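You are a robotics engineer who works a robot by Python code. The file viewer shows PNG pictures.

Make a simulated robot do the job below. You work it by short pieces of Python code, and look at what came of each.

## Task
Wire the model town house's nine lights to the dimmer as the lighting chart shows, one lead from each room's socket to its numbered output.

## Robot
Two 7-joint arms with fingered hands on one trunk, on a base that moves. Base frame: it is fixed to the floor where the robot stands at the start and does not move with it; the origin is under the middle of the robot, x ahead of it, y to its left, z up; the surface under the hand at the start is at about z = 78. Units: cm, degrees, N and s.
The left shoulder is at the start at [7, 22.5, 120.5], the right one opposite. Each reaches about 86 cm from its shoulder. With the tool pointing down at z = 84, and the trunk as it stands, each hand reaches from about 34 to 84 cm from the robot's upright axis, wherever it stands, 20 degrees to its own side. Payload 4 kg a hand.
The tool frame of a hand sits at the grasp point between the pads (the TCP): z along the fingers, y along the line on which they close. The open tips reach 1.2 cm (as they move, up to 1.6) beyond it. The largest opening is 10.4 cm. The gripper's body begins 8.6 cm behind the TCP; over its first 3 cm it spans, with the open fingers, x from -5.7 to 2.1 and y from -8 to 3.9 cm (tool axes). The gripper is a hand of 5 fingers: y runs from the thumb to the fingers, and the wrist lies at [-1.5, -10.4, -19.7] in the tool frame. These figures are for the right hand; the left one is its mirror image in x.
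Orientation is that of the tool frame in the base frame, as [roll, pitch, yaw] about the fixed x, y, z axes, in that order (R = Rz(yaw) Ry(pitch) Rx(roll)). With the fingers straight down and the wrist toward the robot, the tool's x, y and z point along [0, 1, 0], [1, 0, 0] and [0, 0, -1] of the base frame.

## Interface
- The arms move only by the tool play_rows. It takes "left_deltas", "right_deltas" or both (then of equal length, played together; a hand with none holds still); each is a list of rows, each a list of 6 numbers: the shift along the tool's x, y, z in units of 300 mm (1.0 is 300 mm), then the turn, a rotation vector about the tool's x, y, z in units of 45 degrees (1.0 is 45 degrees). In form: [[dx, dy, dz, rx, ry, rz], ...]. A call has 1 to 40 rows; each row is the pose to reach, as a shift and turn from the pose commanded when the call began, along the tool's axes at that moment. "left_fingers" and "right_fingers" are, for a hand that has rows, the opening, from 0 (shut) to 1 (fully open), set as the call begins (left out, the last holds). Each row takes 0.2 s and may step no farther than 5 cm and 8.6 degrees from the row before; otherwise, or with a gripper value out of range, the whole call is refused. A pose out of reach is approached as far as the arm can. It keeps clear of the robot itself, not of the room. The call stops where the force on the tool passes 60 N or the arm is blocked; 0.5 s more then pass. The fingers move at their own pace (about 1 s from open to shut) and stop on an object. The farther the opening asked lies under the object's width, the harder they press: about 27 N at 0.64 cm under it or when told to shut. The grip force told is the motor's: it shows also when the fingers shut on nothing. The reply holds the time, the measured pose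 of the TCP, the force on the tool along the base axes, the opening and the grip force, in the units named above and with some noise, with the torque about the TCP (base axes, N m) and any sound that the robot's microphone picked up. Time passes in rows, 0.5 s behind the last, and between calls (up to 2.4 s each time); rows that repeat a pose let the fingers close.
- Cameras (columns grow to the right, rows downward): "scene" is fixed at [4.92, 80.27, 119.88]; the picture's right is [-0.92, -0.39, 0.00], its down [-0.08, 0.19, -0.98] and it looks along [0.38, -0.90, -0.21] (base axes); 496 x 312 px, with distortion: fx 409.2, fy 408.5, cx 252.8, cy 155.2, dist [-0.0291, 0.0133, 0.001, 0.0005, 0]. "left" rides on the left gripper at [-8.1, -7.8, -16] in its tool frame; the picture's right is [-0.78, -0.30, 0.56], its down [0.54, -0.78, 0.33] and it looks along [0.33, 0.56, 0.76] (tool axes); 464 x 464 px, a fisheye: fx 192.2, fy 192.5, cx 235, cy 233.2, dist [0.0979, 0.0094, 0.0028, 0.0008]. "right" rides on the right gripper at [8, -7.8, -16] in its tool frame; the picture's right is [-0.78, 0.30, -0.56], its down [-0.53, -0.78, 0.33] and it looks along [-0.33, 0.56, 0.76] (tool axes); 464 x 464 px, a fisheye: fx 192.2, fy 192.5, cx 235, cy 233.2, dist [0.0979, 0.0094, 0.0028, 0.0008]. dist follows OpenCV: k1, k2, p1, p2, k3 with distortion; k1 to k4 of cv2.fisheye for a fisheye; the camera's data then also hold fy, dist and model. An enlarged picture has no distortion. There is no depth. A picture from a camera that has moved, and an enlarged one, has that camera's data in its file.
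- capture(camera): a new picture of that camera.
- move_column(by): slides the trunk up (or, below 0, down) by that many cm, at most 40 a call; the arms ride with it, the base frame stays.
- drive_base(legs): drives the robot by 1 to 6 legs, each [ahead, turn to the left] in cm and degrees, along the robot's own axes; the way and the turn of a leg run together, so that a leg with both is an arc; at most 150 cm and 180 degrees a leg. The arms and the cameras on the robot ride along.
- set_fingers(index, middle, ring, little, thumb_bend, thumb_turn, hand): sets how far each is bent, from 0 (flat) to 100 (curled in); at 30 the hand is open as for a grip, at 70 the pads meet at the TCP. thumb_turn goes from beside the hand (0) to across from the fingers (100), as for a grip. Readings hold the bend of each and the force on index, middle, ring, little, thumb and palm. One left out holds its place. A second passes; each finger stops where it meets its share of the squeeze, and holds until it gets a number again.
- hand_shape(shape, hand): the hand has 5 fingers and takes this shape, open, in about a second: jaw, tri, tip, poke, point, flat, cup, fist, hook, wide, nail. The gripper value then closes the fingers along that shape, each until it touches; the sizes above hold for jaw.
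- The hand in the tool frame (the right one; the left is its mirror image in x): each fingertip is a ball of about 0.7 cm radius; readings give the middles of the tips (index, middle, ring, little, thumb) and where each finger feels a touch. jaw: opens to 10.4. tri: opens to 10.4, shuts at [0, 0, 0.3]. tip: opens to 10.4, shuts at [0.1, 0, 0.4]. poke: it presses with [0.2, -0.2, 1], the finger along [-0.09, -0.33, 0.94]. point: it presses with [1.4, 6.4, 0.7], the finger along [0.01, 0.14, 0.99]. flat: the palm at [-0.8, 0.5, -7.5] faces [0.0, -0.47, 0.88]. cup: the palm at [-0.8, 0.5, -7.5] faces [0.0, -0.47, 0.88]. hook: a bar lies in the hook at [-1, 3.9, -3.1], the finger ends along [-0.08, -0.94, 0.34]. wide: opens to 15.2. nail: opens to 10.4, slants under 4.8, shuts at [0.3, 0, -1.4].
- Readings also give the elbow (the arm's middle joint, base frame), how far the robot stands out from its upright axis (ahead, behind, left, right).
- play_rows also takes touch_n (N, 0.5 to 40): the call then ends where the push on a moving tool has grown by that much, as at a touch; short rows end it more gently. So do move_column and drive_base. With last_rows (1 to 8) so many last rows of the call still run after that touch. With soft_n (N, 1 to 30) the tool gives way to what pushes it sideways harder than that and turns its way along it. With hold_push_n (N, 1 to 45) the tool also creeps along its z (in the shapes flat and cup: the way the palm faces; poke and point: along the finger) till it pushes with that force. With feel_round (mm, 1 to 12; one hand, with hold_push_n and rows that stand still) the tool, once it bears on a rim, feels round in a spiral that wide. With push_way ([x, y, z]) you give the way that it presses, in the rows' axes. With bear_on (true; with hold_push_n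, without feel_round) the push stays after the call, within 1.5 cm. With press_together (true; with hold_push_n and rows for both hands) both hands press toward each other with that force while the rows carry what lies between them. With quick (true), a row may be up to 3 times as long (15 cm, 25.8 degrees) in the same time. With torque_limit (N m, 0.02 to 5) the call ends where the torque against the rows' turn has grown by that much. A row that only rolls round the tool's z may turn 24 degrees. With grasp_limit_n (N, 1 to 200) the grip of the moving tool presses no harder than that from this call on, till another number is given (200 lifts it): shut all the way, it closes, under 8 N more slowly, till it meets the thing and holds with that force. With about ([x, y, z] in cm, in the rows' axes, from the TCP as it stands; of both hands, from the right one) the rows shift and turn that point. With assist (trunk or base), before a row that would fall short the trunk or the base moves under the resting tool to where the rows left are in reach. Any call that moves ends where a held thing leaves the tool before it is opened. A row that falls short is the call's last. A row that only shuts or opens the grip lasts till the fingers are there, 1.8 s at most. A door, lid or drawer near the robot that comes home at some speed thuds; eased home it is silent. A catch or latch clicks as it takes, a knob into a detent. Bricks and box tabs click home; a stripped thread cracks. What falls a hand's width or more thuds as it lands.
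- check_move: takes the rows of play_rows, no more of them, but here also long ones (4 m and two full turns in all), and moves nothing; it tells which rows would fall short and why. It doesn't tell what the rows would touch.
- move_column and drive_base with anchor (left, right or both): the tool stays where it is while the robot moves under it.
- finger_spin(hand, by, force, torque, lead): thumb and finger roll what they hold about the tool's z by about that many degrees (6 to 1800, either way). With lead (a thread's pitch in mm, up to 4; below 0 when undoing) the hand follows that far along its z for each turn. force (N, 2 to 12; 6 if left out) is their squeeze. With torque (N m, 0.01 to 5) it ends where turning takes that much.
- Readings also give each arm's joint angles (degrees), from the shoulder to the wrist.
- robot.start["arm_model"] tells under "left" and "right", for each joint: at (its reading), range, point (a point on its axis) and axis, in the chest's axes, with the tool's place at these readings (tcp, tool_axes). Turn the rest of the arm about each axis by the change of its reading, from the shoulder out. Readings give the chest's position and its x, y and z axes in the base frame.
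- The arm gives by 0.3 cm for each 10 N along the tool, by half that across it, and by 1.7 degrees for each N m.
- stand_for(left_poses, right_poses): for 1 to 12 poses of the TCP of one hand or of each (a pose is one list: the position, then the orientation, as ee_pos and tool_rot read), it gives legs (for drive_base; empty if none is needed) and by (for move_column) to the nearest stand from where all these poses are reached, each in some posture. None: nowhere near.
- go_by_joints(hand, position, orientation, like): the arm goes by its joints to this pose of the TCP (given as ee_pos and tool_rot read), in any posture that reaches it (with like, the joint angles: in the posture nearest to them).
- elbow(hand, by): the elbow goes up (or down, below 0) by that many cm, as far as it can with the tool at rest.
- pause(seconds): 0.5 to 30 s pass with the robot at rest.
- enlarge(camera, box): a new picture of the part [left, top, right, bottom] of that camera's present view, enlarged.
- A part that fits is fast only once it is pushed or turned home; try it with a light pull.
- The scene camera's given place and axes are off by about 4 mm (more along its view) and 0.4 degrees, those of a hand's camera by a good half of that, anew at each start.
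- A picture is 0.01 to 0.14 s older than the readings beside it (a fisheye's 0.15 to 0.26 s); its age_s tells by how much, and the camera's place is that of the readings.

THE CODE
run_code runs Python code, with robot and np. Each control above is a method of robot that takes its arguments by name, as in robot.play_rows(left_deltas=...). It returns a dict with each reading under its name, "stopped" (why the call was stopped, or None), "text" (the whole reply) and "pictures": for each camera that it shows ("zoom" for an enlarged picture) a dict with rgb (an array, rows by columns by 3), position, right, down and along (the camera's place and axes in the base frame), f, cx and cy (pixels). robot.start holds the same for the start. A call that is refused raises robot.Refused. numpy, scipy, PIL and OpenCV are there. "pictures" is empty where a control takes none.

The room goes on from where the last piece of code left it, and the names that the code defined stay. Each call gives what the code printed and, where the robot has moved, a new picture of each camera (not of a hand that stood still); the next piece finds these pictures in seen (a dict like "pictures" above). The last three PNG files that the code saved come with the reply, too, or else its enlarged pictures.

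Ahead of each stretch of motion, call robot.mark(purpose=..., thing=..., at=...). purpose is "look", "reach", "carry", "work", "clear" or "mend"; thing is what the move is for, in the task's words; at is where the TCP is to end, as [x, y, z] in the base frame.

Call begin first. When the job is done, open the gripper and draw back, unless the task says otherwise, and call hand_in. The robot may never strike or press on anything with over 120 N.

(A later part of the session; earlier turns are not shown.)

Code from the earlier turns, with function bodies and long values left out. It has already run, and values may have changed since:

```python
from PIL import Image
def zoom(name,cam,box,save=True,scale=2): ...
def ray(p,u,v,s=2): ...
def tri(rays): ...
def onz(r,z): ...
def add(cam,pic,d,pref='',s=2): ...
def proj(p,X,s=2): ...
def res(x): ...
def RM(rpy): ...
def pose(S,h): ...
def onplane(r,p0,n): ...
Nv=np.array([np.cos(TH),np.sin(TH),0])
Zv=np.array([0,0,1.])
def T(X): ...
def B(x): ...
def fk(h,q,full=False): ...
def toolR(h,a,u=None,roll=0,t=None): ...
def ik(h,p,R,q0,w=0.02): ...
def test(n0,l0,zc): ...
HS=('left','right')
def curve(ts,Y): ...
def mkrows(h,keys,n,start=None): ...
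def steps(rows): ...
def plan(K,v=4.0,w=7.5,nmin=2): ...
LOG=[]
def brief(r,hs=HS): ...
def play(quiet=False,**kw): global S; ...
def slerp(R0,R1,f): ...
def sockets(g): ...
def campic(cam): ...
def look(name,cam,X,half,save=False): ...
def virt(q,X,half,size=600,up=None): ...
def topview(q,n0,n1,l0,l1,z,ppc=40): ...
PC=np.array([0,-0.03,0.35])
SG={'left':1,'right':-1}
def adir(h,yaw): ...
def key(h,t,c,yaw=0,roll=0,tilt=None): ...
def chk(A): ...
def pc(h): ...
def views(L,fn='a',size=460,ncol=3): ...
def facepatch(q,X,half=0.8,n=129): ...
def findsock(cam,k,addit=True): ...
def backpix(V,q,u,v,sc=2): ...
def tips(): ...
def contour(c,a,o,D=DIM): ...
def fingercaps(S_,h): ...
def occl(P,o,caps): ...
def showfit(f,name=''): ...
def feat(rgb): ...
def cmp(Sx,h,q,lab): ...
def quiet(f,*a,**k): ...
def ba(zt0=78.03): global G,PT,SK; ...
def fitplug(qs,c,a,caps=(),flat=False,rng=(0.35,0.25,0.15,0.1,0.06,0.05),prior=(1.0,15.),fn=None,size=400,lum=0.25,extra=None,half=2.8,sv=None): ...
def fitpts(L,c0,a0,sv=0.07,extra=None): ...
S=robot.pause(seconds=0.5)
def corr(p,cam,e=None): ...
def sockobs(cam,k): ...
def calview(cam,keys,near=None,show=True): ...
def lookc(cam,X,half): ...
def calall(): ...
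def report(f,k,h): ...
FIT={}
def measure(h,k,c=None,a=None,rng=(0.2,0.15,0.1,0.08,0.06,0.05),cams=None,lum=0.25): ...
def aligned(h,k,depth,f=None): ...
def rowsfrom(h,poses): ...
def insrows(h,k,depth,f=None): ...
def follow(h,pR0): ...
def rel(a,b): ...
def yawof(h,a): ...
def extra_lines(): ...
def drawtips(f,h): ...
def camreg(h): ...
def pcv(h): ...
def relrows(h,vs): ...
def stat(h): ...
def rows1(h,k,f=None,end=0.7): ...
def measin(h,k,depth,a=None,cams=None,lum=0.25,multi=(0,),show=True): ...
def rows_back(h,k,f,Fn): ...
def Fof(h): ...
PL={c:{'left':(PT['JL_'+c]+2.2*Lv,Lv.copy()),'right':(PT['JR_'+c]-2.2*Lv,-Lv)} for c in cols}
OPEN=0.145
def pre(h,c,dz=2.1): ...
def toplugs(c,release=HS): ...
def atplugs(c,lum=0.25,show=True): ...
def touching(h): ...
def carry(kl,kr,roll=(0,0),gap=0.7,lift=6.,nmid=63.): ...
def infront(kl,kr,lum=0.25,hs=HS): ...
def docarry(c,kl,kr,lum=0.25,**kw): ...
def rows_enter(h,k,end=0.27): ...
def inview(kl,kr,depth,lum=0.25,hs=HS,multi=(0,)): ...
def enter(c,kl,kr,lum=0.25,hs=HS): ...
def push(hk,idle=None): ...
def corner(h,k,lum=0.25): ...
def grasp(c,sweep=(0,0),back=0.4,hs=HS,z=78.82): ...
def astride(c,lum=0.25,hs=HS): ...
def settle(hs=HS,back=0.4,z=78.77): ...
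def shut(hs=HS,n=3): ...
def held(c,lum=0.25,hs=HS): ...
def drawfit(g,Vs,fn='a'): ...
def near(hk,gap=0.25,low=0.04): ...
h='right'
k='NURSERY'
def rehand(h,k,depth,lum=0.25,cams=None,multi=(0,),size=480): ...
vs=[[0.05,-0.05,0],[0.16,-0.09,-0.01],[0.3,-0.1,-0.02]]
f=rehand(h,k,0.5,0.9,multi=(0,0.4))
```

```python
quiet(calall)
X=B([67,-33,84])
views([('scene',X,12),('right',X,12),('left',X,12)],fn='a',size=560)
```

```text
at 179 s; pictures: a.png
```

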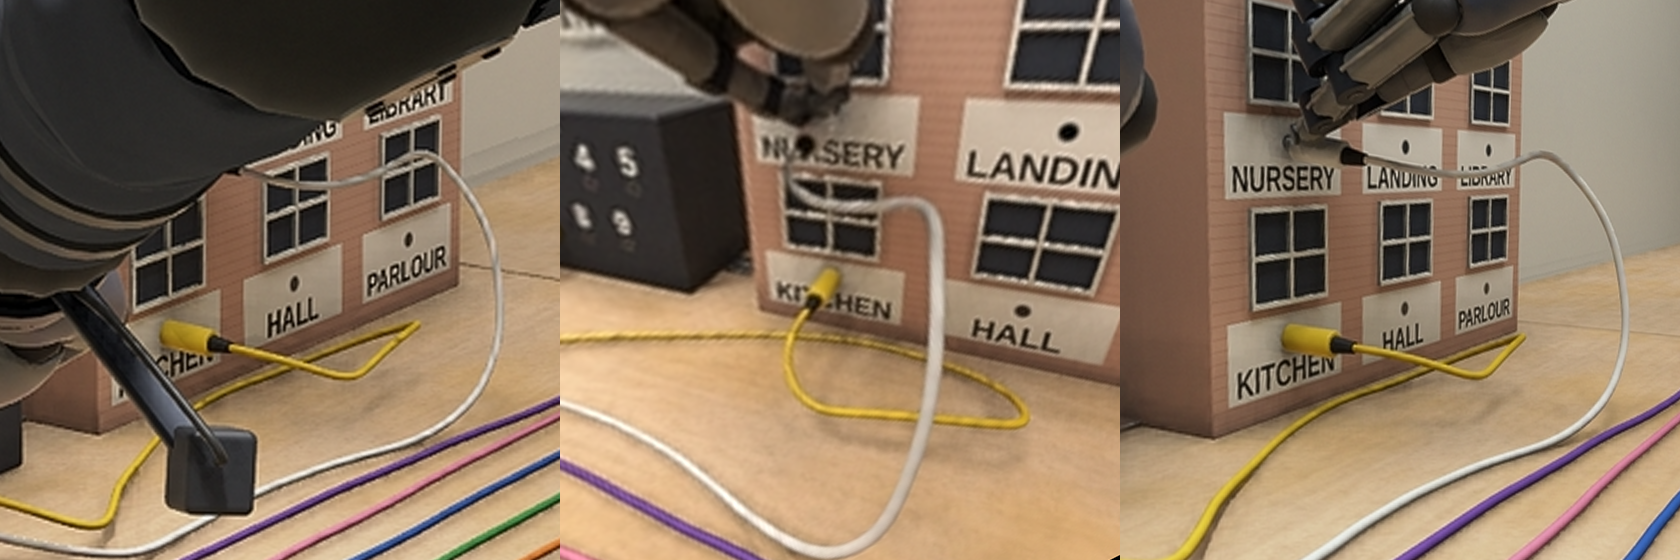

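```python
a0=B([np.cos(.2),-0.05,np.sin(.2)]);a0/=np.linalg.norm(a0)
f=measin(h,k,0.5,a=a0,lum=0.9,cams=['right','left'],multi=(0,-0.2,0.15));print(f['depth'],T(f['c']-1.2*f['a']-pcv(h)),T(pcv(h)))
Image.fromarray(np.hstack(f['ims'])).resize((1280,640),Image.LANCZOS).save('a.png');print(S['text'][-400:])
```

```text
right NURSERY tip->socket [-0.38, 0.02, -0.03] az 1.0 el 10.0 c-pinch [-0.4, -0.21, -0.9] sd [0.03 0.02 0.02 0.37 0.33] [40, 29] sh [ 0.01  0.01  0.01 -0.  ]
0.3819722594808844 [-1.52 -0.4  -1.11] [ 70.06 -30.6   90.39]
87.9, 27.4, -118.3, 89.5, -4.4, -16.0, 33.6]
right_elbow: [28.39, -68.92, 118.27]
right joints allow a turn about the tool's z of: [140.0, -30.0]
trunk travel left (down, up): [-69.7, 24.3]
robot x, y, heading: [-0.01, -25.85, -12.2]
stands out: [67.6, 27.0, 57.8, 44.0]
chest position: [-0.2, -25.73, 120.25]
chest axes: [[0.9769, -0.2136, 0.0005], [0.2136, 0.9769, -0.0002], [-0.0004, 0.0003, 1.0]]
at 179 s; pictures: a.png
```

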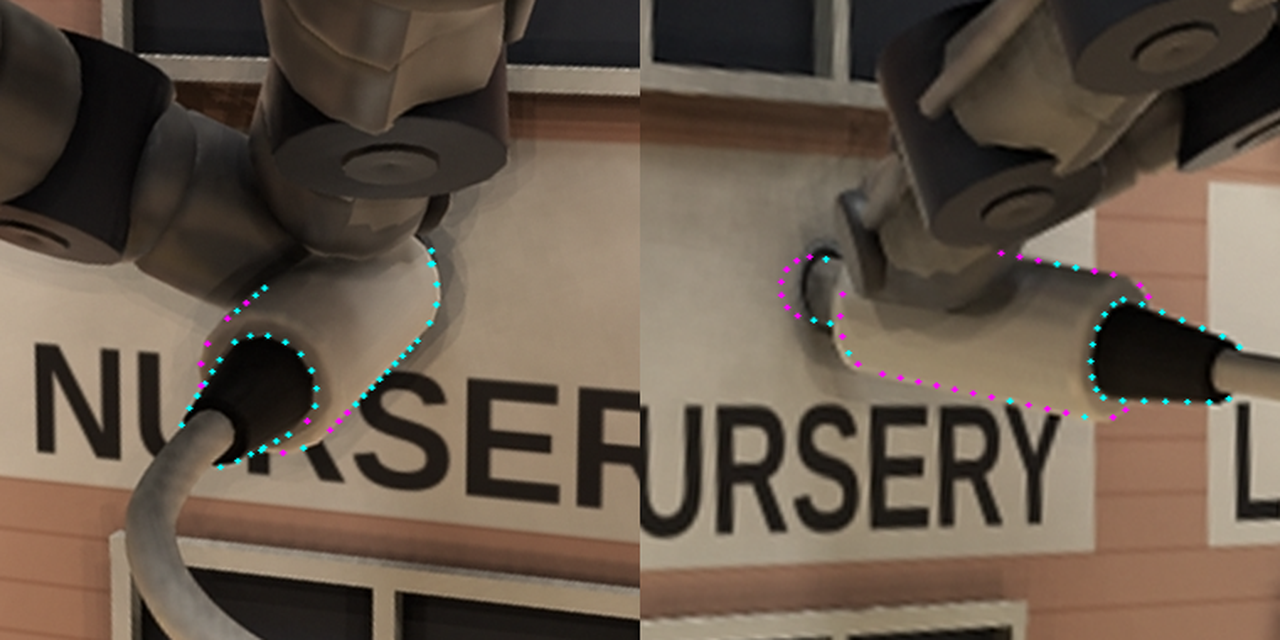

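```python
pv=T(pcv(h));tg=np.array([67.8,-30.95,89.62]);d=tg-pv
vs=[[-0.12,0,0],[-0.25,-0.05,0],[0.45*d[0],0.6*d[1],-0.1],[0.8*d[0],0.9*d[1],0.4*d[2]],[0.97*d[0],d[1],0.8*d[2]],d]
robot.mark(purpose='mend',thing='white lead: grip its plug anew behind the shoulder',at=(pose(S,h)[0]+B(d)).tolist())
play(quiet=True,right_deltas=relrows(h,vs),right_fingers=0.14);stat(h)
quiet(calall)
a0=B([np.cos(.08),0.0,np.sin(.08)])
f=measin(h,k,0.4,a=a0,lum=0.9,cams=['right','left'],multi=(0,));print(f['depth'],T(f['c']-1.2*f['a']-pcv(h)),T(pcv(h)))
Image.fromarray(np.hstack(f['ims'])).resize((1280,640),Image.LANCZOS).save('a.png')
```

```text
None pc [ 67.97 -31.41  89.3 ] F [ 0.23 -0.77 -0.2 ] [0.0, 0.0] [] [[0.11, 1.4, 0.33], [0.01, -1.46, 0.32]] []
right NURSERY tip->socket [-0.41, -0.02, -0.04] az 1.1 el 8.2 c-pinch [1.77, 0.46, 0.26] sd [0.03 0.02 0.02 0.61 0.42] [38, 11] sh [-0.01 -0.   -0.    0.  ]
0.4136796093603744 [ 0.52  0.23 -0.02] [ 68.04 -31.2   89.41]
at 181 s; pictures: scene, right, a.png
```

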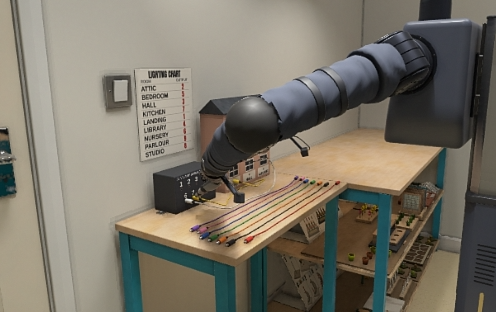

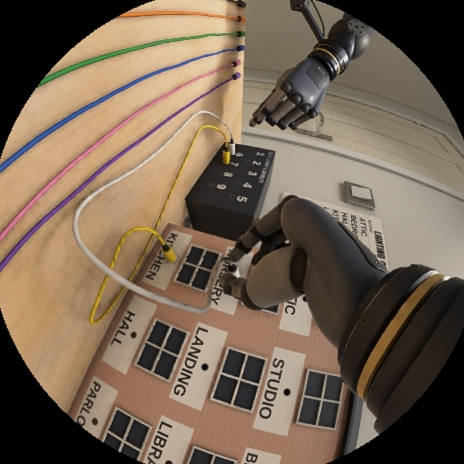

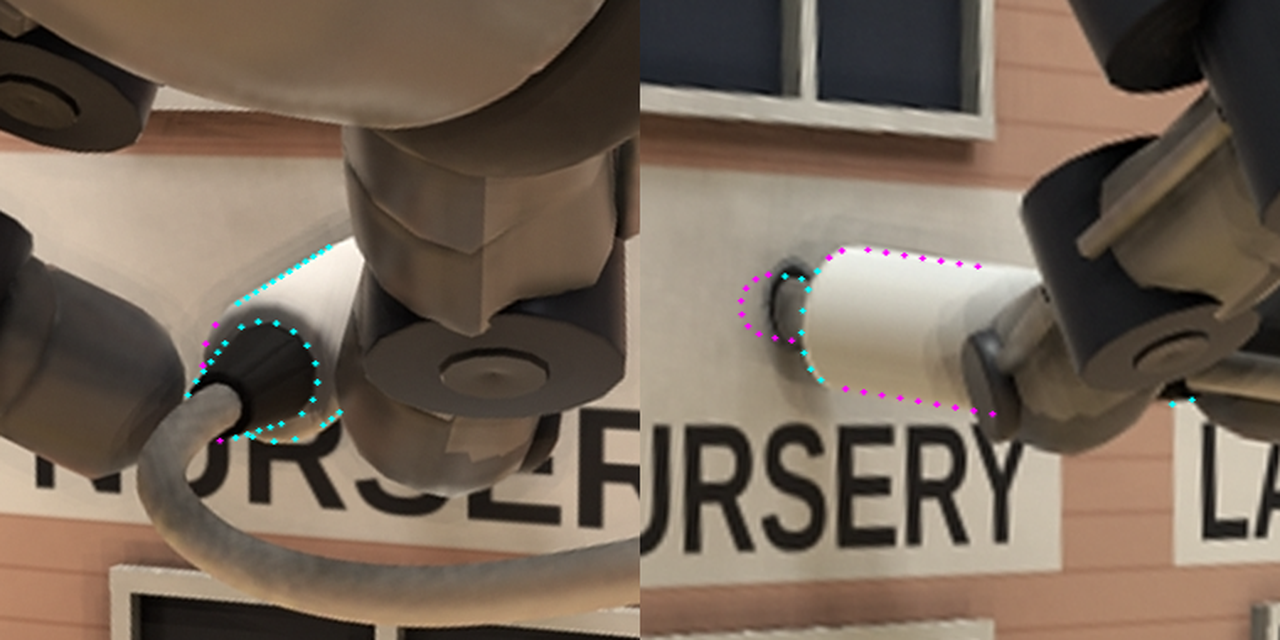

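```python
def corner(h,k,lum=0.25,cams=None):
    f=FIT[h];d=T(f['c']-1.8*f['a']-pcv(h))
    play(quiet=True,**{h+'_deltas':relrows(h,[d]*4),h+'_fingers':0},grasp_limit_n=7.5);stat(h)
    quiet(calall);f=measin(h,k,f['depth'],f['a'],lum=lum,cams=cams);rp=T(f['c']-1.2*f['a']-pcv(h));print('   rear-pinch',rp)
    a=T(f['a']);cor=np.array([0,np.clip(a[1]*3.0,-.3,.3),np.clip(a[2]*3.0,-.45,.45)])*0.85
    go=(0.6-f['depth'])+1.12+max(0,rp[0]-0.55)
    vs=[cor*min(1,w*2)+np.array([go,0,0.1])*w for w in(0.08,0.2,0.35,0.5,0.67,0.84,1)]
    play(quiet=True,**{h+'_deltas':relrows(h,vs)});stat(h)
    quiet(calall);f=measin(h,k,0.9,lum=lum,multi=(0,-0.35),cams=cams);print('   rear-pinch',T(f['c']-1.2*f['a']-pcv(h)))
    Image.fromarray(np.hstack(f['ims'])).save('a.png')
robot.mark(purpose='work',thing='white lead into the Nursery socket',at=(pose(S,h)[0]+B([0.6,0.2,0.4])).tolist())
corner(h,k,0.9,['right','left'])
```

```text
None pc [ 67.7  -30.97  89.22] F [-0.03  0.16  0.07] [3.6, 3.7] [[-0.06, 0.12, 0.35], [-0.12, -0.42, 0.23]] [[0.1, 0.51, 0.48], [0.0, -1.02, 0.34]] []
right NURSERY tip->socket [-0.32, 0.01, -0.04] az -1.4 el 11.7 c-pinch [1.97, 0.1, 0.21] sd [0.04 0.06 0.03 1.53 0.85] [1, 13] sh [ 0.    0.    0.   -0.01]
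   rear-pinch [0.69 0.11 0.  ]
None pc [ 69.03 -31.07  89.47] F [-10.64  -1.26  -2.1 ] [2.0, 0.0] [[0.04, -0.07, -1.26]] [[0.39, -0.4, 0.22], [0.06, -0.86, 0.42]] []
right NURSERY tip->socket [-0.43, -0.03, -0.0] az 5.2 el -3.5 c-pinch [0.72, -0.02, 0.49] sd [0.04 0.02 0.02 0.86 0.6 ] [5, 8] sh [ 0.    0.   -0.   -0.02]
   rear-pinch [-0.41 -0.14  0.55]
at 184 s; pictures: scene, right, a.png
```

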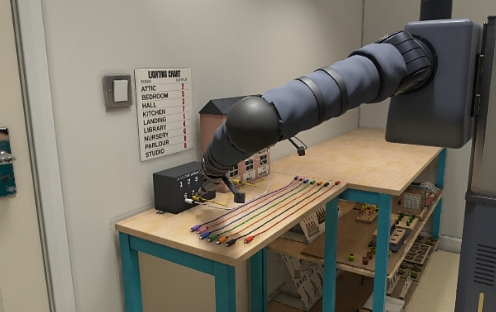

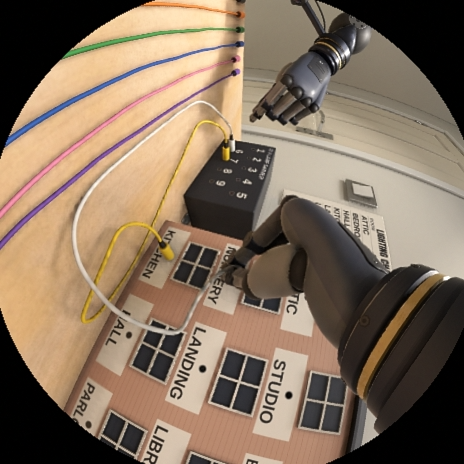

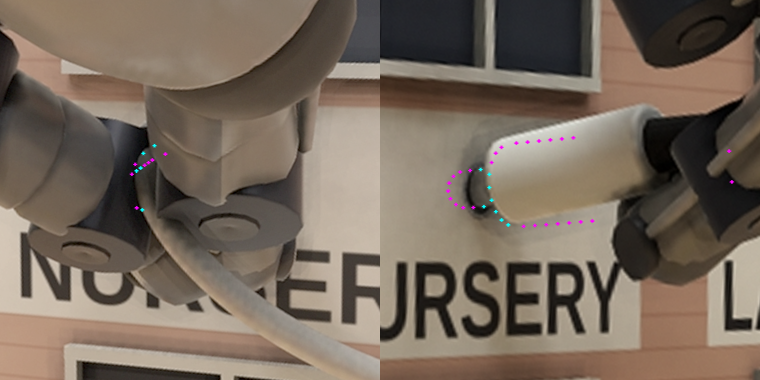

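```python
vs=[[-0.4,0,0],[-0.85,0.03,0],[-1.2,0.08,0.05]]
robot.mark(purpose='mend',thing='white lead: grip its plug anew on the body',at=(pose(S,h)[0]+B(vs[-1])).tolist())
play(quiet=True,right_deltas=relrows(h,vs),right_fingers=0.16);stat(h)
quiet(calall)
def findin(h,k,depth=0.4,lum=0.25,cams=None,els=(8,0,-8),azs=(0,),show=True):
    cams=cams or [h,'right' if h=='left' else 'left']
    qs=[lookc(cam,SK[k]-1.5*Nv,3.6) for cam in cams];caps=fingercaps(S,'left')+fingercaps(S,'right')
    def ex(c,a_):
        m=c+a_*((SK[k]+0.15*Nv-c)@Nv)/(a_@Nv);return T(m-SK[k])[1:]/0.03
    Fs=[]
    for d in np.atleast_1d(depth):
      for el in els:
        for az in azs:
            a=B([1,np.tan(np.radians(az)),np.tan(np.radians(el))]);a/=np.linalg.norm(a)
            Fs.append(fitplug(qs,SK[k]+0.15*Nv+a*(d-0.15-2.15),a,caps=caps,rng=(0.25,0.15,0.1,0.08,0.06,0.05),size=440,half=2.6,lum=lum,prior=(0.6,6.),extra=ex))
    f=max(Fs,key=lambda f:sum(f['n'][:2])+0.5*sum(f['n'][2:]));f['depth']=-T(SK[k]-f['c']-2.15*f['a'])[0];FIT[h]=f
    pv=pcv(h);R=pose(S,h)[1];u=np.cross(R[:,1],f['a'])*SG[h];d=f['c']-pv;f['ahead']=d@f['a'];f['up']=d@u;f['pv']=pv;a=T(f['a'])
    if show:print(h,k,'depth %.2f az %.1f el %.1f ahead %.2f up %.2f side %.2f'%(f['depth'],np.degrees(np.arctan2(a[1],a[0])),np.degrees(np.arcsin(a[2])),f['ahead'],f['up'],d@R[:,1]),f['n'],[sum(g['n']) for g in Fs])
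    return f
f=findin(h,k,0.4,0.9);Image.fromarray(np.hstack(f['ims'])).save('a.png')
```

```text
None pc [ 68.36 -31.04  89.71] F [ 0.28  0.76 -0.2 ] [0.0, 0.1] [] [[0.06, 1.99, 0.39], [-0.12, -1.48, 0.27]] []
right NURSERY depth 0.46 az 3.6 el -6.5 ahead 1.31 up 0.42 side -0.02 [16, 14] [26, 18, 30]
at 185 s; pictures: scene, right, a.png
```

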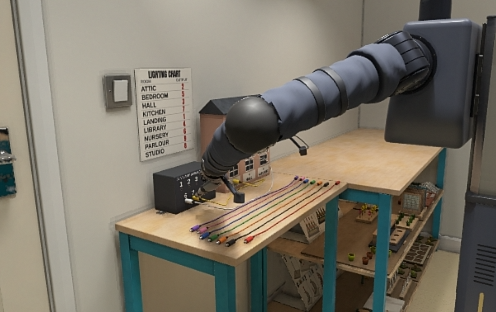

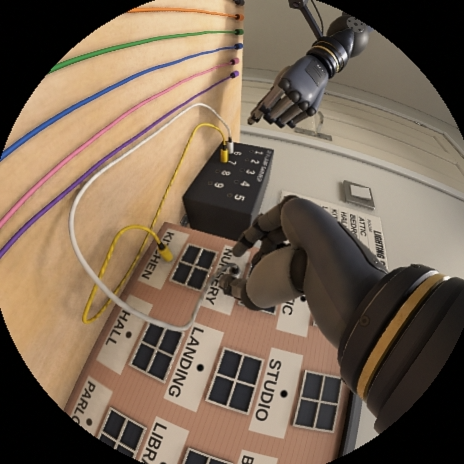

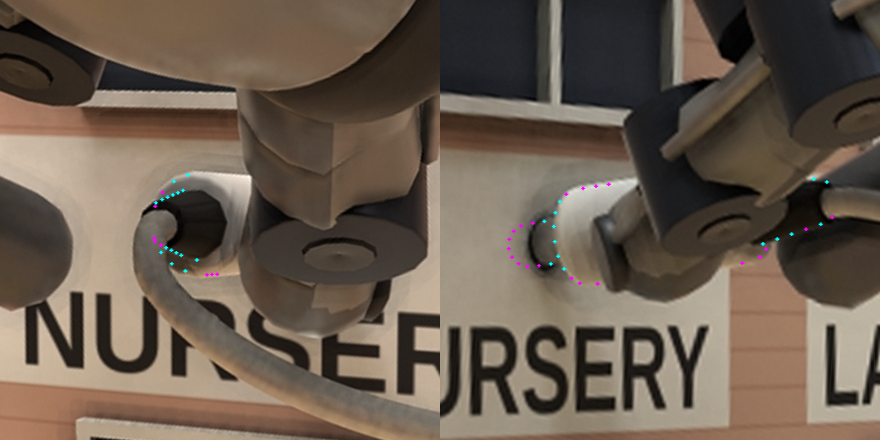

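```python
R=pose(S,h)[1]
d=T(f['c']-0.45*f['a']-f['pv']+R[:,1]*0.06+Zv*0.03)
play(quiet=True,right_deltas=relrows(h,[d*np.array([0.3,1,0.6]),d*np.array([0.7,1,1]),d]));stat(h)
quiet(calall);f=findin(h,k,0.44,0.9,els=(-6,-2));Image.fromarray(np.hstack(f['ims'])).save('a.png')
```

```text
None pc [ 69.04 -31.02  90.01] F [-0.15 -0.33 -0.7 ] [0.1, 0.1] [] [[-0.03, 1.46, 0.41], [0.02, -1.67, 0.24]] []
right NURSERY depth 0.37 az 3.0 el -5.9 ahead 0.77 up 0.05 side 0.01 [26, 26] [52, 51]
at 186 s; pictures: scene, right, a.png
```

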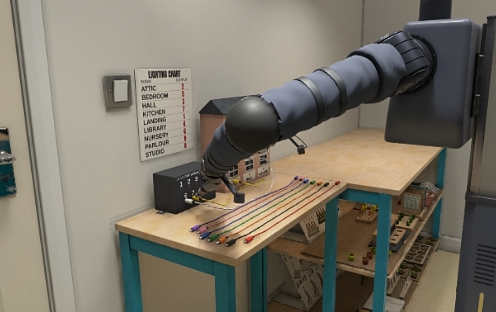

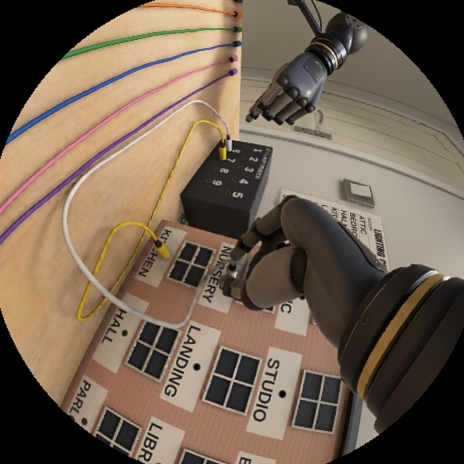

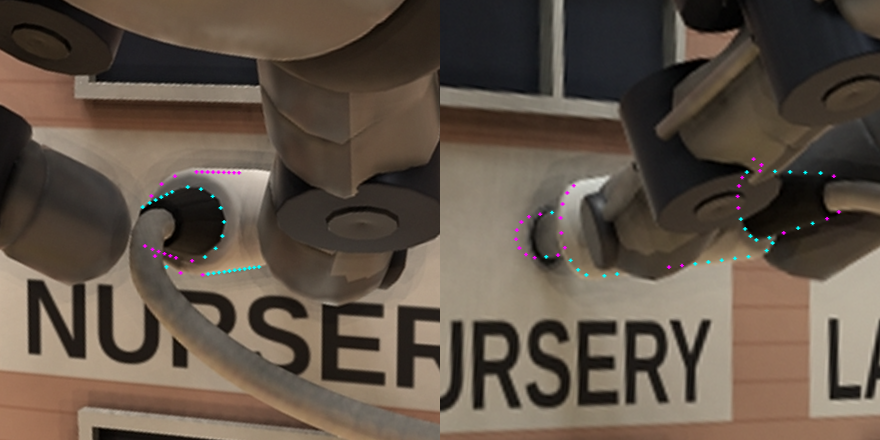

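```python
d=T(0.22*f['a']+Zv*0.07)
play(quiet=True,right_deltas=relrows(h,[d]*4),right_fingers=0,grasp_limit_n=7.5);stat(h)
quiet(calall);f=findin(h,k,0.4,0.9,els=(-6,));Image.fromarray(np.hstack(f['ims'])).save('a.png')
```

```text
None pc [ 69.29 -30.99  90.17] F [-0.24 -0.19  0.05] [6.5, 6.4] [[0.23, 0.52, 0.49], [0.3, -0.72, 0.35]] [[0.18, 1.04, 0.44], [-0.03, -1.14, 0.37]] []
right NURSERY depth 0.37 az 2.8 el -4.4 ahead 0.43 up -0.16 side 0.03 [28, 28] [56]
at 187 s; pictures: scene, right, a.png
```

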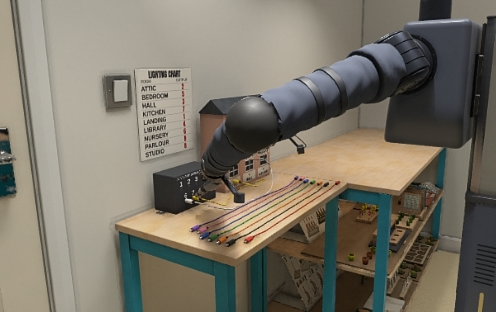

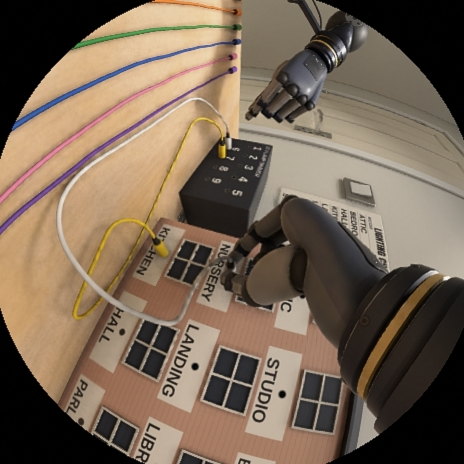

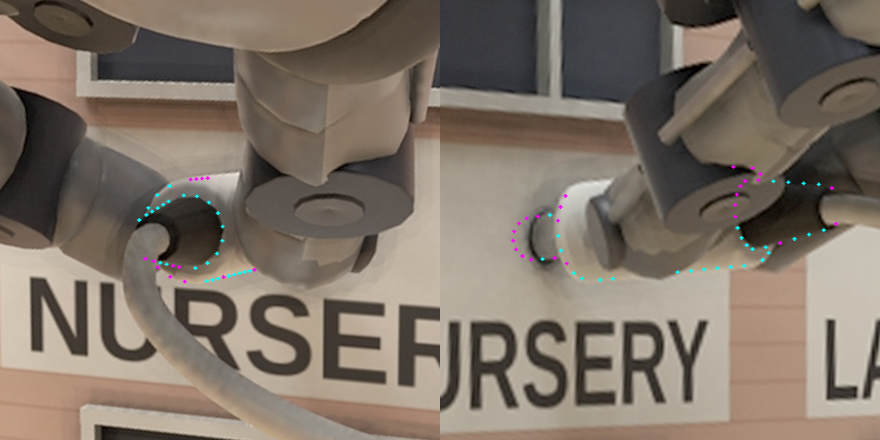

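```python
a=T(f['a']);L_=2.15+f['ahead']-0.3;cor=np.array([0,a[1]*L_,a[2]*L_]);print(cor)
robot.mark(purpose='work',thing='white lead into the Nursery socket',at=(pose(S,h)[0]+B([0.6,0,0]+cor)).tolist())
vs=[cor*min(1,w*4)+np.array([0.7,0,0])*w for w in(0.05,0.2,0.45,0.72,1)]
play(quiet=True,right_deltas=relrows(h,vs),grasp_limit_n=15);stat(h)
quiet(calall);f=findin(h,k,0.45,0.9,els=(0,));Image.fromarray(np.hstack(f['ims'])).save('a.png')
```

```text
[ 0.    0.11 -0.17]
None pc [ 69.52 -30.78  90.06] F [-7.81 -0.59  0.1 ] [14.4, 16.4] [[0.22, 0.47, 0.49], [0.24, -0.69, 0.37]] [[0.04, 0.85, 0.36], [0.24, -1.06, 0.31]] []
right NURSERY depth 0.44 az -2.1 el -0.5 ahead 0.28 up -0.21 side -0.05 [27, 32] [59]
at 189 s; pictures: scene, right, a.png
```

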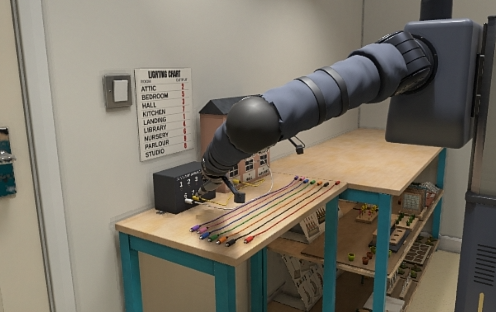

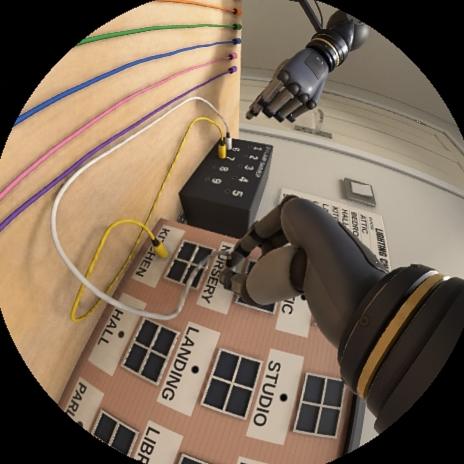

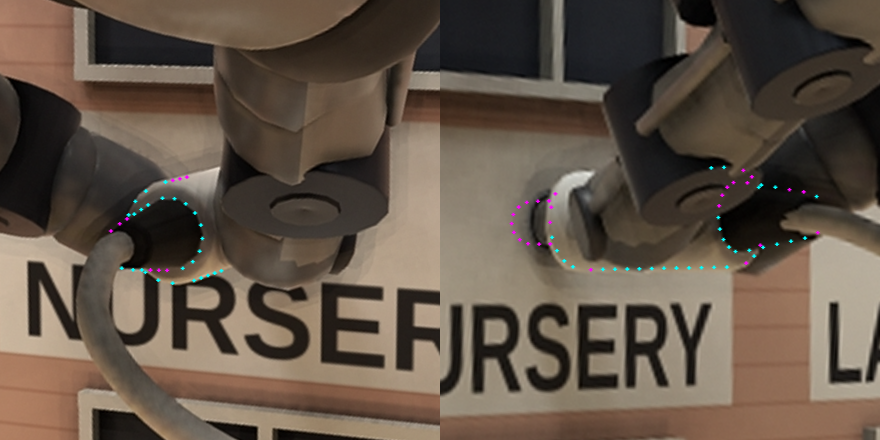

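```python
vs=[np.array([0.72,-0.08*min(1,w*2.5)/w,0])*w for w in(0.15,0.42,0.72,1)]
play(quiet=True,right_deltas=relrows(h,vs),grasp_limit_n=20);stat(h)
quiet(calall);f=findin(h,k,(0.55,0.95),0.9,els=(0,));Image.fromarray(np.hstack(f['ims'])).save('a.png')
```

```text
None pc [ 70.06 -30.88  90.07] F [-12.87  -2.45   1.3 ] [20.2, 22.6] [[0.15, 0.53, 0.37], [0.17, -0.66, 0.32]] [[0.04, 0.85, 0.36], [0.24, -1.06, 0.31]] ['heard: snap']
right NURSERY depth 0.57 az -0.8 el 0.6 ahead -0.13 up -0.18 side -0.14 [30, 23] [53, 52]
at 190 s; pictures: scene, right, a.png
```

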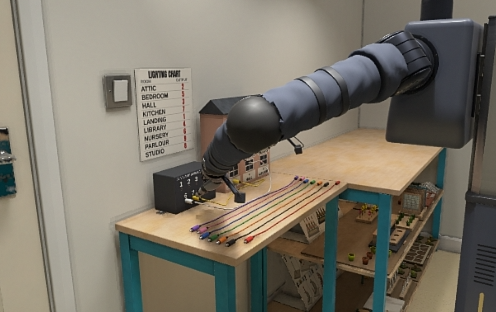

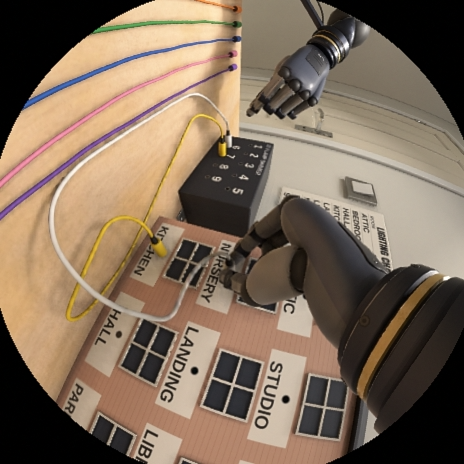

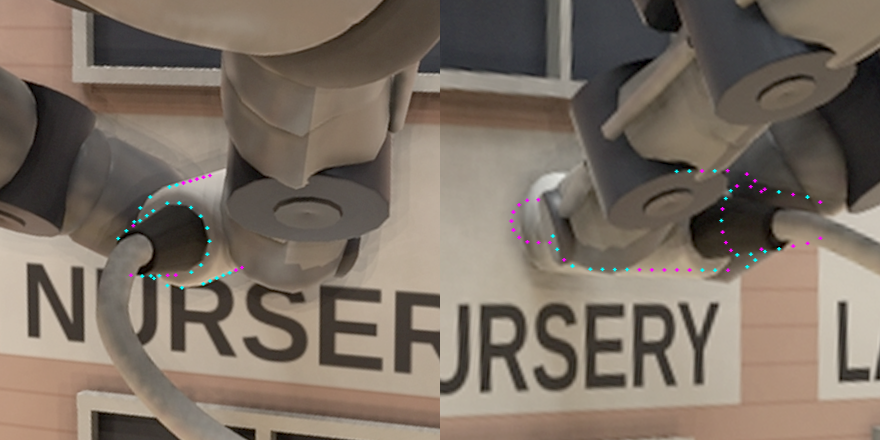

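```python
vs=[[-0.35,0,0],[-0.75,0,0],[-1.05,0,0],[-1.2,0,0]]
play(quiet=True,right_deltas=relrows(h,vs),grasp_limit_n=12);stat(h)
quiet(calall);f=findin(h,k,(0.95,),0.9,els=(0,));Image.fromarray(np.hstack(f['ims'])).save('a.png')
views([('left',B([71,-40,103]),14),('right',B([71,-40,103]),14),('scene',B([71,-36,103]),14)],fn='b',size=480)
q=lookc('right',B([60,-28,78.4]),30);Image.fromarray(topview(q,44,72,-50,10,78.3,ppc=22)).save('c.png')
```

```text
None pc [ 69.65 -30.94  90.08] F [ 0.94 -0.76 -0.2 ] [11.0, 11.3] [[0.1, 0.51, 0.41], [0.22, -0.53, 0.46]] [[0.04, 0.85, 0.36], [0.0, -1.27, 0.26]] []
right NURSERY depth 0.93 az -0.1 el -1.3 ahead 0.45 up -0.17 side -0.02 [26, 29] [55]
at 191 s; pictures: scene, a.png, b.png, c.png
```

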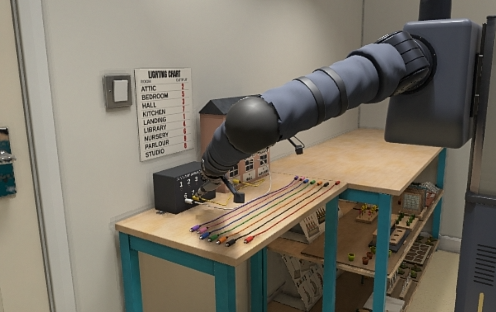

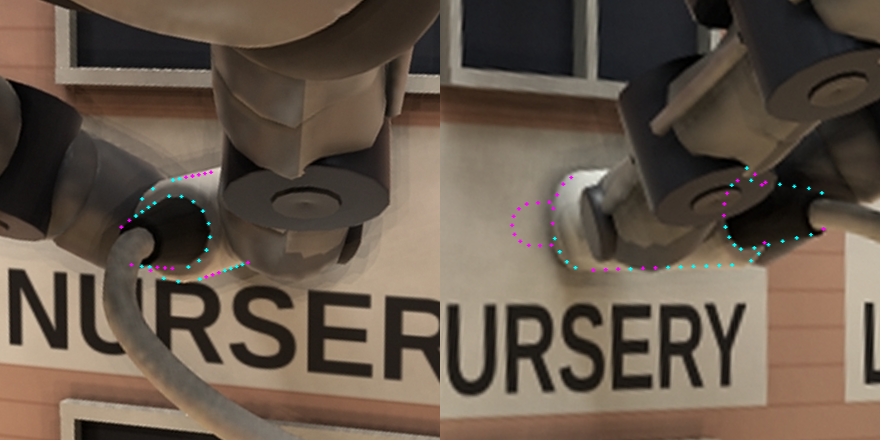

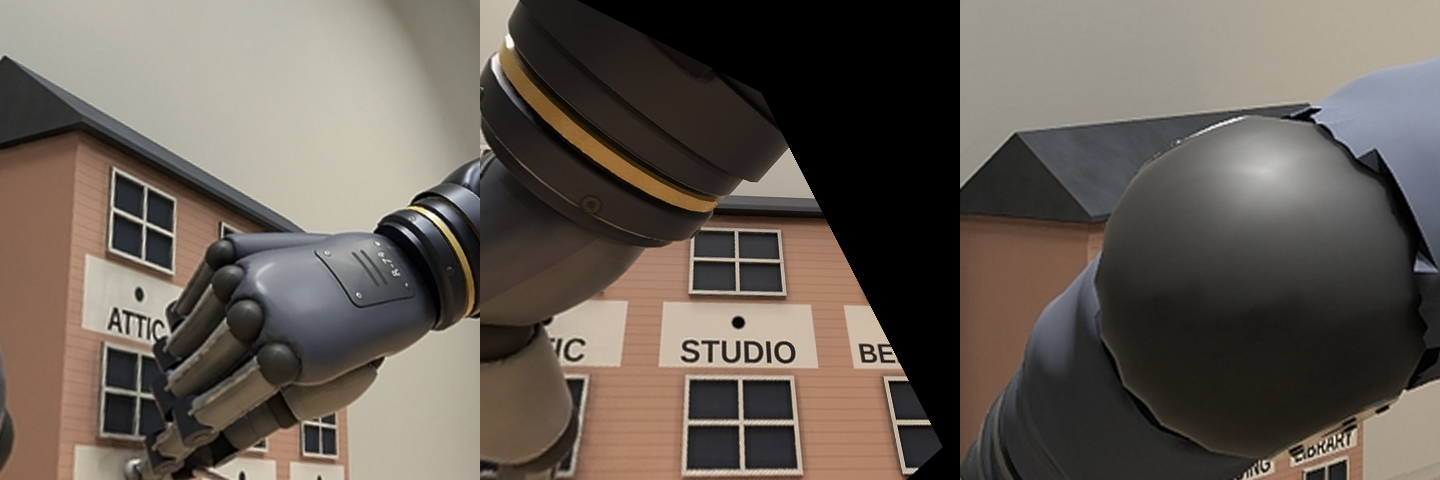

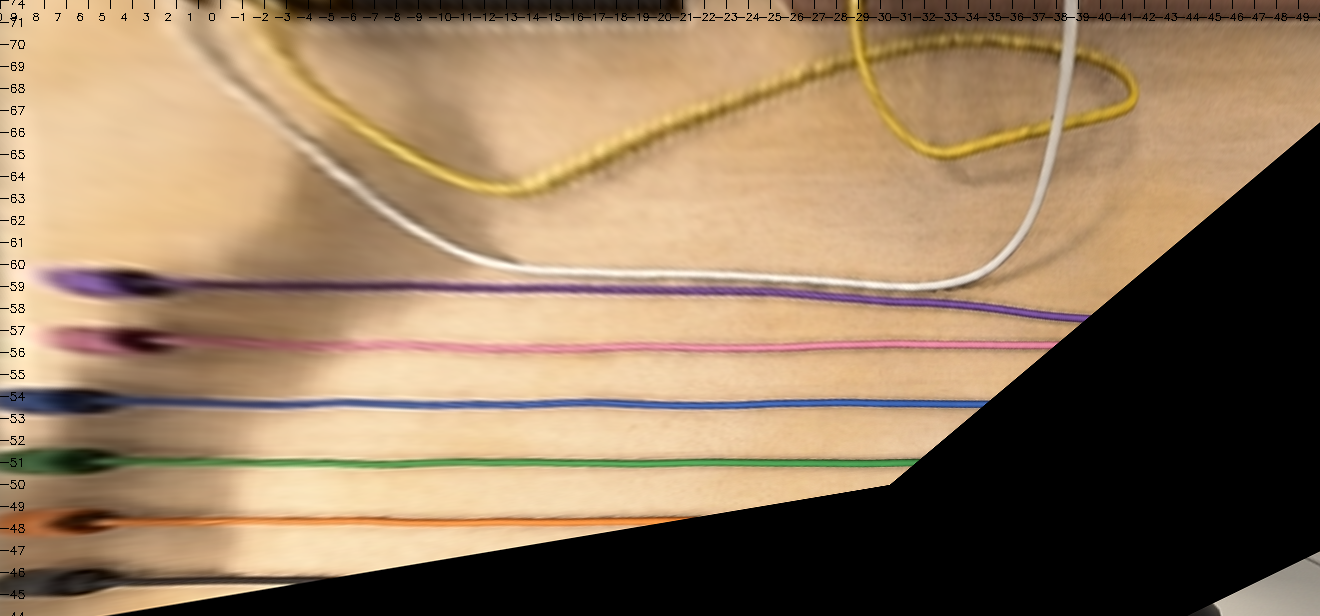

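```python
ims=[]
for c in('purple','pink'):
  for h in HS:
    X,a=PL[c][h];qs=[lookc(cam,X,4.5) for cam in(('scene','right') if h=='left' else('scene','left'))]
    f=fitplug(qs,X,a,flat=True,size=300,rng=(0.45,0.3,0.2,0.1,0.08,0.06));showfit(f,c+h);print('   moved',T(f['c']-X));ims.append(np.hstack(f['ims']))
Image.fromarray(np.vstack([np.hstack(ims[:2]),np.hstack(ims[2:])])).save('a.png')
```

```text
purpleleft c [59.09  4.19 78.61] az 90.1 el 0.3 sd [0.02 0.04 0.01 0.35 0.23] [58, 58] 0.26
   moved [-0.04  0.03  0.  ]
purpleright c [ 58.92 -54.23  78.61] az -78.7 el 0.3 sd [0.02 0.1  0.01 0.4  0.25] [60, 54] 0.24
   moved [-0.2   0.22 -0.  ]
pinkleft c [56.5   4.22 78.61] az 90.3 el 0.3 sd [0.02 0.05 0.01 0.37 0.24] [58, 53] 0.14
   moved [0.06 0.06 0.  ]
pinkright c [ 56.48 -54.35  78.61] az -90.7 el 0.3 sd [0.02 0.1  0.01 0.49 0.25] [60, 53] 0.21
   moved [0.01 0.08 0.  ]
at 191 s; pictures: a.png
```

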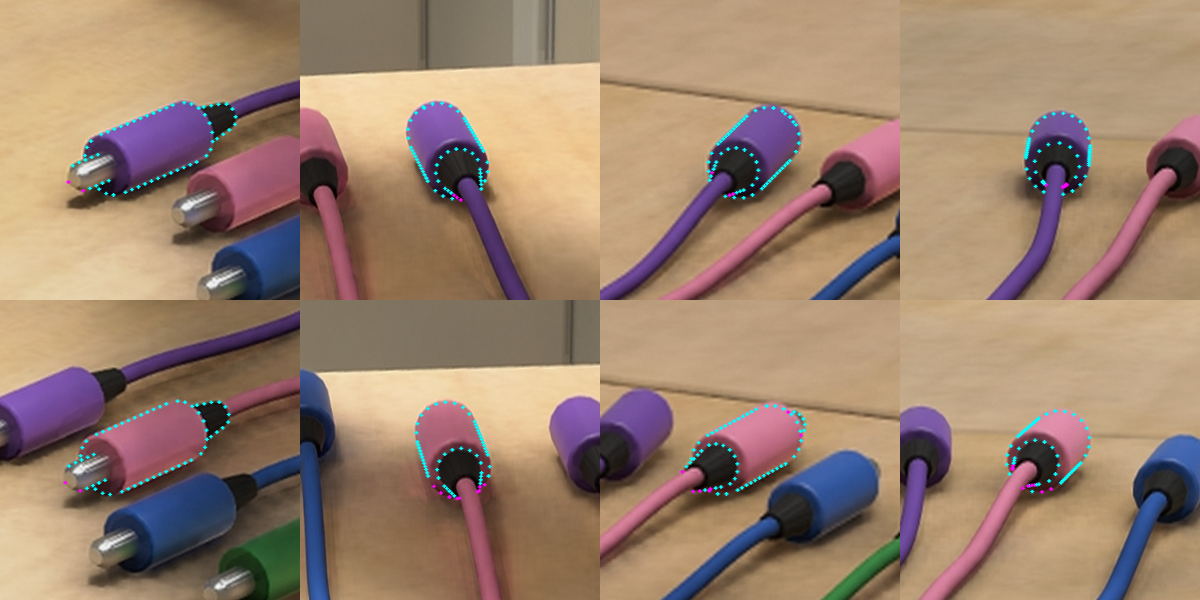

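```python
for h in HS:
    for c in('purple','pink'):
        X,a=PL[c][h];qs=[lookc(cam,X,4.5) for cam in(('scene','right') if h=='left' else('scene','left'))]
        f=fitplug(qs,X,a,flat=True,size=300,rng=(0.45,0.3,0.2,0.1,0.08,0.06));PL[c][h]=(f['c'],f['a'])
def toplugs(c,release=HS,up=2.4):
    K={}
    for h in HS:
        c0=T(pc(h));R0=pose(S,h)[1];e,yw=pre(h,c)
        Rend=toolR(h,adir(h,yw));ks=[]
        def kk(t,x,w):R=slerp(R0,Rend,w);return (t,B(x)-R@PC,R)
        if h in release:
            ks+=[kk(0.1,c0+[-0.45,0,0.05],0),kk(0.27,c0+[-3.2,0,up],0.04)]
        ks+=[kk(0.62,[min(0.4*c0[0]+0.6*e[0]-1.5,63.5),0.4*c0[1]+0.6*e[1],max(85.5,0.6*c0[2]+0.4*e[2]+2.5)],0.56),kk(1,e,1)]
        K[h]=ks
    return K
def goplugs(c,lum=0.25,**kw):
    K=toplugs(c,**kw);A=plan(K,v=4.0,w=8.3)
    if chk(A):
        robot.mark(purpose='reach',thing='%s lead: both plugs'%c,at=K['right'][-1][1].tolist())
        play(quiet=True,**A,left_fingers=OPEN,right_fingers=OPEN)
        for h in HS:stat(h)
        atplugs(c,lum)
goplugs('purple',release=('right',))
```

```text
18 rows; left hand would fall short: row 9, 10, 11, 12, 13, 14, 15, 16, 17, 18 (row 9: joint 5 at its end (1 is at the shoulder); short by 0.7 cm and 6.0 degrees; another posture of the arm reaches the last pose; with assist the robot looks for a place from which the rows are in reach)
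left fingertips at the last pose, as now bent (base frame): [[60.1, -6.4, 80.9], [57.9, -9.8, 84.6], [57.5, -9.4, 86.5], [57.5, -9.3, 87.7], [57.4, -6.0, 81.0]]
right fingertips at the last pose, as now bent (base frame): [[50.0, -62.6, 80.6], [48.7, -58.0, 85.0], [48.6, -58.4, 86.8], [48.4, -58.7, 88.1], [47.9, -62.6, 80.8]]
at 191 s; pictures: scene, 4343_zoom.png, 4344_zoom.png, 4345_zoom.png
```

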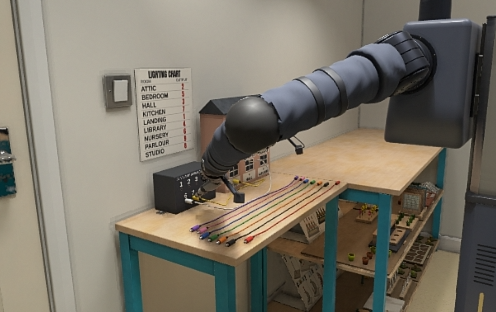

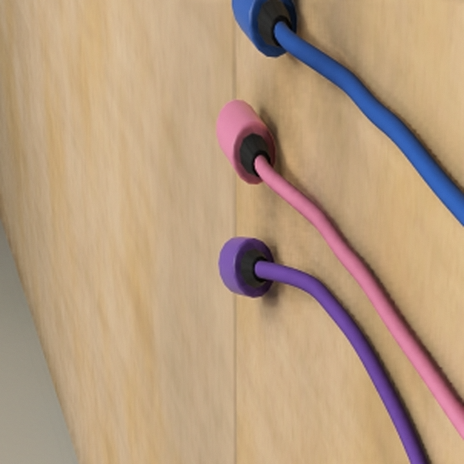

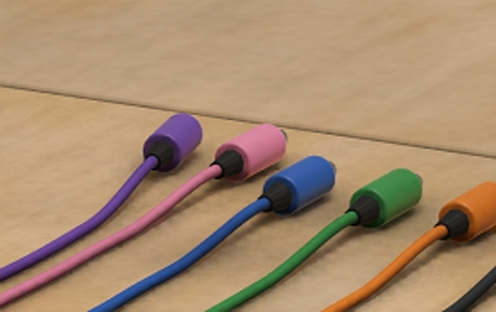

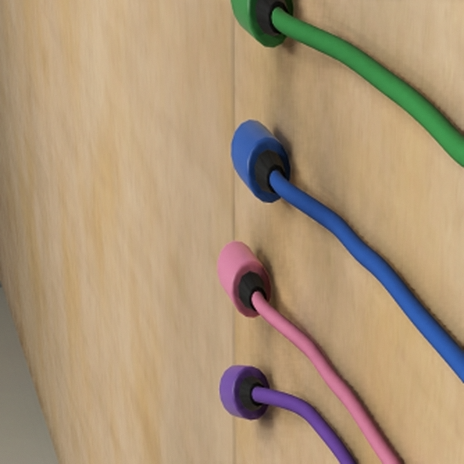

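```python
am=robot.start['arm_model']
for h in HS:
    print(h,{k:v for k,v in am[h].items() if k!='joints'} if isinstance(am[h],dict) else am[h])
    if isinstance(am[h],dict) and 'joints' in am[h]:
        for j in am[h]['joints']:print(j)
last=None
for r in LOG:
    s=(r['t'],r['left_joint angles'],r['left_elbow'],r['right_joint angles'])
    if last is None or np.abs(np.array(s[1])-last[1]).max()>12 or np.abs(np.array(s[3])-last[3]).max()>25:print(s,T(np.array(r['left_ee_pos'])));last=s
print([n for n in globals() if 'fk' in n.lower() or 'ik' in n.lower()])
```

```text
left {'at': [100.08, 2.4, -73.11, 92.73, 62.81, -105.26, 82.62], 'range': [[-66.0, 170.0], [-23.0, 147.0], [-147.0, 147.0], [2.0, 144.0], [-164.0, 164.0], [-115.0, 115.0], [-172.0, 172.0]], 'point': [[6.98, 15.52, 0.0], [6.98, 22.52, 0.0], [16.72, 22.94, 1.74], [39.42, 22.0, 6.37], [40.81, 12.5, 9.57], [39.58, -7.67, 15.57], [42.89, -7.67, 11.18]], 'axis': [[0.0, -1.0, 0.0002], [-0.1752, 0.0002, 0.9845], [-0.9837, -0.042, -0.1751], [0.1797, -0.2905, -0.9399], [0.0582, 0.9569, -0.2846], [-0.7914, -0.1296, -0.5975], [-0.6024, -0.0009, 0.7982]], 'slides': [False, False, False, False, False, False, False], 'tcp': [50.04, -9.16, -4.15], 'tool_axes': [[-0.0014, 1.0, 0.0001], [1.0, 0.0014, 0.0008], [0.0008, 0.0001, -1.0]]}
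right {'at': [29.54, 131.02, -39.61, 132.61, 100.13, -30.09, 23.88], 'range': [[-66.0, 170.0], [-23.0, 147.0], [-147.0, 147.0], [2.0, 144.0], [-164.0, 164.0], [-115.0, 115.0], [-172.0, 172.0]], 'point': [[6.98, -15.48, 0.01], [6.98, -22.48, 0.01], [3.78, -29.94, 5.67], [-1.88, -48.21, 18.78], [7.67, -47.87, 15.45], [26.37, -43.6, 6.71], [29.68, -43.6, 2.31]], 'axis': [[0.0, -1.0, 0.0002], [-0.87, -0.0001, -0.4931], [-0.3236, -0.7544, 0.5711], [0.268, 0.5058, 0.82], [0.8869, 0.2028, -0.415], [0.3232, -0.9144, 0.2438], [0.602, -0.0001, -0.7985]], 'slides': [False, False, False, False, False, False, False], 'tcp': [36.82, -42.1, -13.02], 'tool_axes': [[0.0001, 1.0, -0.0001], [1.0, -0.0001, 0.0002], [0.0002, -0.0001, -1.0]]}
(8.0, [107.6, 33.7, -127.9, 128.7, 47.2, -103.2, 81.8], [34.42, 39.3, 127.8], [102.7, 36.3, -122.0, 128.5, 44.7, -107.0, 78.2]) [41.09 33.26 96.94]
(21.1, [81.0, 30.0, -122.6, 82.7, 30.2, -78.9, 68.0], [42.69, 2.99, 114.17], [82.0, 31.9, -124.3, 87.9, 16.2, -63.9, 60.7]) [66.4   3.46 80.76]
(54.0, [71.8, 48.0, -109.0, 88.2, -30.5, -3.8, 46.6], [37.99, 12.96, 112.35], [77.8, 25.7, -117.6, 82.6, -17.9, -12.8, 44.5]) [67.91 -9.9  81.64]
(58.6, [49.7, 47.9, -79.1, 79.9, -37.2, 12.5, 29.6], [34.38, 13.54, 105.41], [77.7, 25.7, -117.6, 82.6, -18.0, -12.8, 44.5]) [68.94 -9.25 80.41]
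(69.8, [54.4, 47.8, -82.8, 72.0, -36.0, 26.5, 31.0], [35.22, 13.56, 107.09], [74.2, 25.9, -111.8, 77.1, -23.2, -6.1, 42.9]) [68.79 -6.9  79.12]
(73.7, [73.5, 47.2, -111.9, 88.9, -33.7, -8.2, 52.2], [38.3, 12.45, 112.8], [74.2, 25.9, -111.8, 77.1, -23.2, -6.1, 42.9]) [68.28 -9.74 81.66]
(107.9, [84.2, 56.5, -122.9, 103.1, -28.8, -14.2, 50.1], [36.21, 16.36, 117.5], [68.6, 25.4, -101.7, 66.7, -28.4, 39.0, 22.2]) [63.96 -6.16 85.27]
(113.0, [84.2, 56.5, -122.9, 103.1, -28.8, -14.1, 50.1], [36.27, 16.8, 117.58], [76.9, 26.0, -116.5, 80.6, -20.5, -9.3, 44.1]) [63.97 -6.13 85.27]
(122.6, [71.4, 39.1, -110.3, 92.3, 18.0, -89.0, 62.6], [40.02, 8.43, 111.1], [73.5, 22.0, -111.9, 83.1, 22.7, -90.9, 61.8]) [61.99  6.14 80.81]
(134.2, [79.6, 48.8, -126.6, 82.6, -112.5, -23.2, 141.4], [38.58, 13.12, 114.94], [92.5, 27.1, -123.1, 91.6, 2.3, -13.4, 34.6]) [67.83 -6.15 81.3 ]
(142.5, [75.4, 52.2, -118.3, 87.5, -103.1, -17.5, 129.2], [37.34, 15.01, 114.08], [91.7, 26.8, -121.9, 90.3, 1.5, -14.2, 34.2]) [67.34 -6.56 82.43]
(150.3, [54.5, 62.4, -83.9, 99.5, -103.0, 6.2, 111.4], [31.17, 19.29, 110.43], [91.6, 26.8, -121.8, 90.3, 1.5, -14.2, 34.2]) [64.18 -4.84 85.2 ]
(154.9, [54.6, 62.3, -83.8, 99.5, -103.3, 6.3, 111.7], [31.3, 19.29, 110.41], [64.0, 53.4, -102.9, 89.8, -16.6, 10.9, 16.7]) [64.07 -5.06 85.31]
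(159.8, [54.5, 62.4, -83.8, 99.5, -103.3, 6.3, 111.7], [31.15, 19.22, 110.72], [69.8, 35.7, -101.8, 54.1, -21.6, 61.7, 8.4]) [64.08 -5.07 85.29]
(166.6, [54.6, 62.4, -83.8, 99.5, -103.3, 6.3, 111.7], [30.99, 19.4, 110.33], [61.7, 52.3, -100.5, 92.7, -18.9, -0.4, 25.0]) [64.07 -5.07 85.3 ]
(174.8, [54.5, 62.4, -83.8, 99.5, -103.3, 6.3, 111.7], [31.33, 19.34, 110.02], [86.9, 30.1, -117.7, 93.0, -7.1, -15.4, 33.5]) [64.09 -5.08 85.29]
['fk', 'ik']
at 191 s; pictures: none, as the robot has not moved
```

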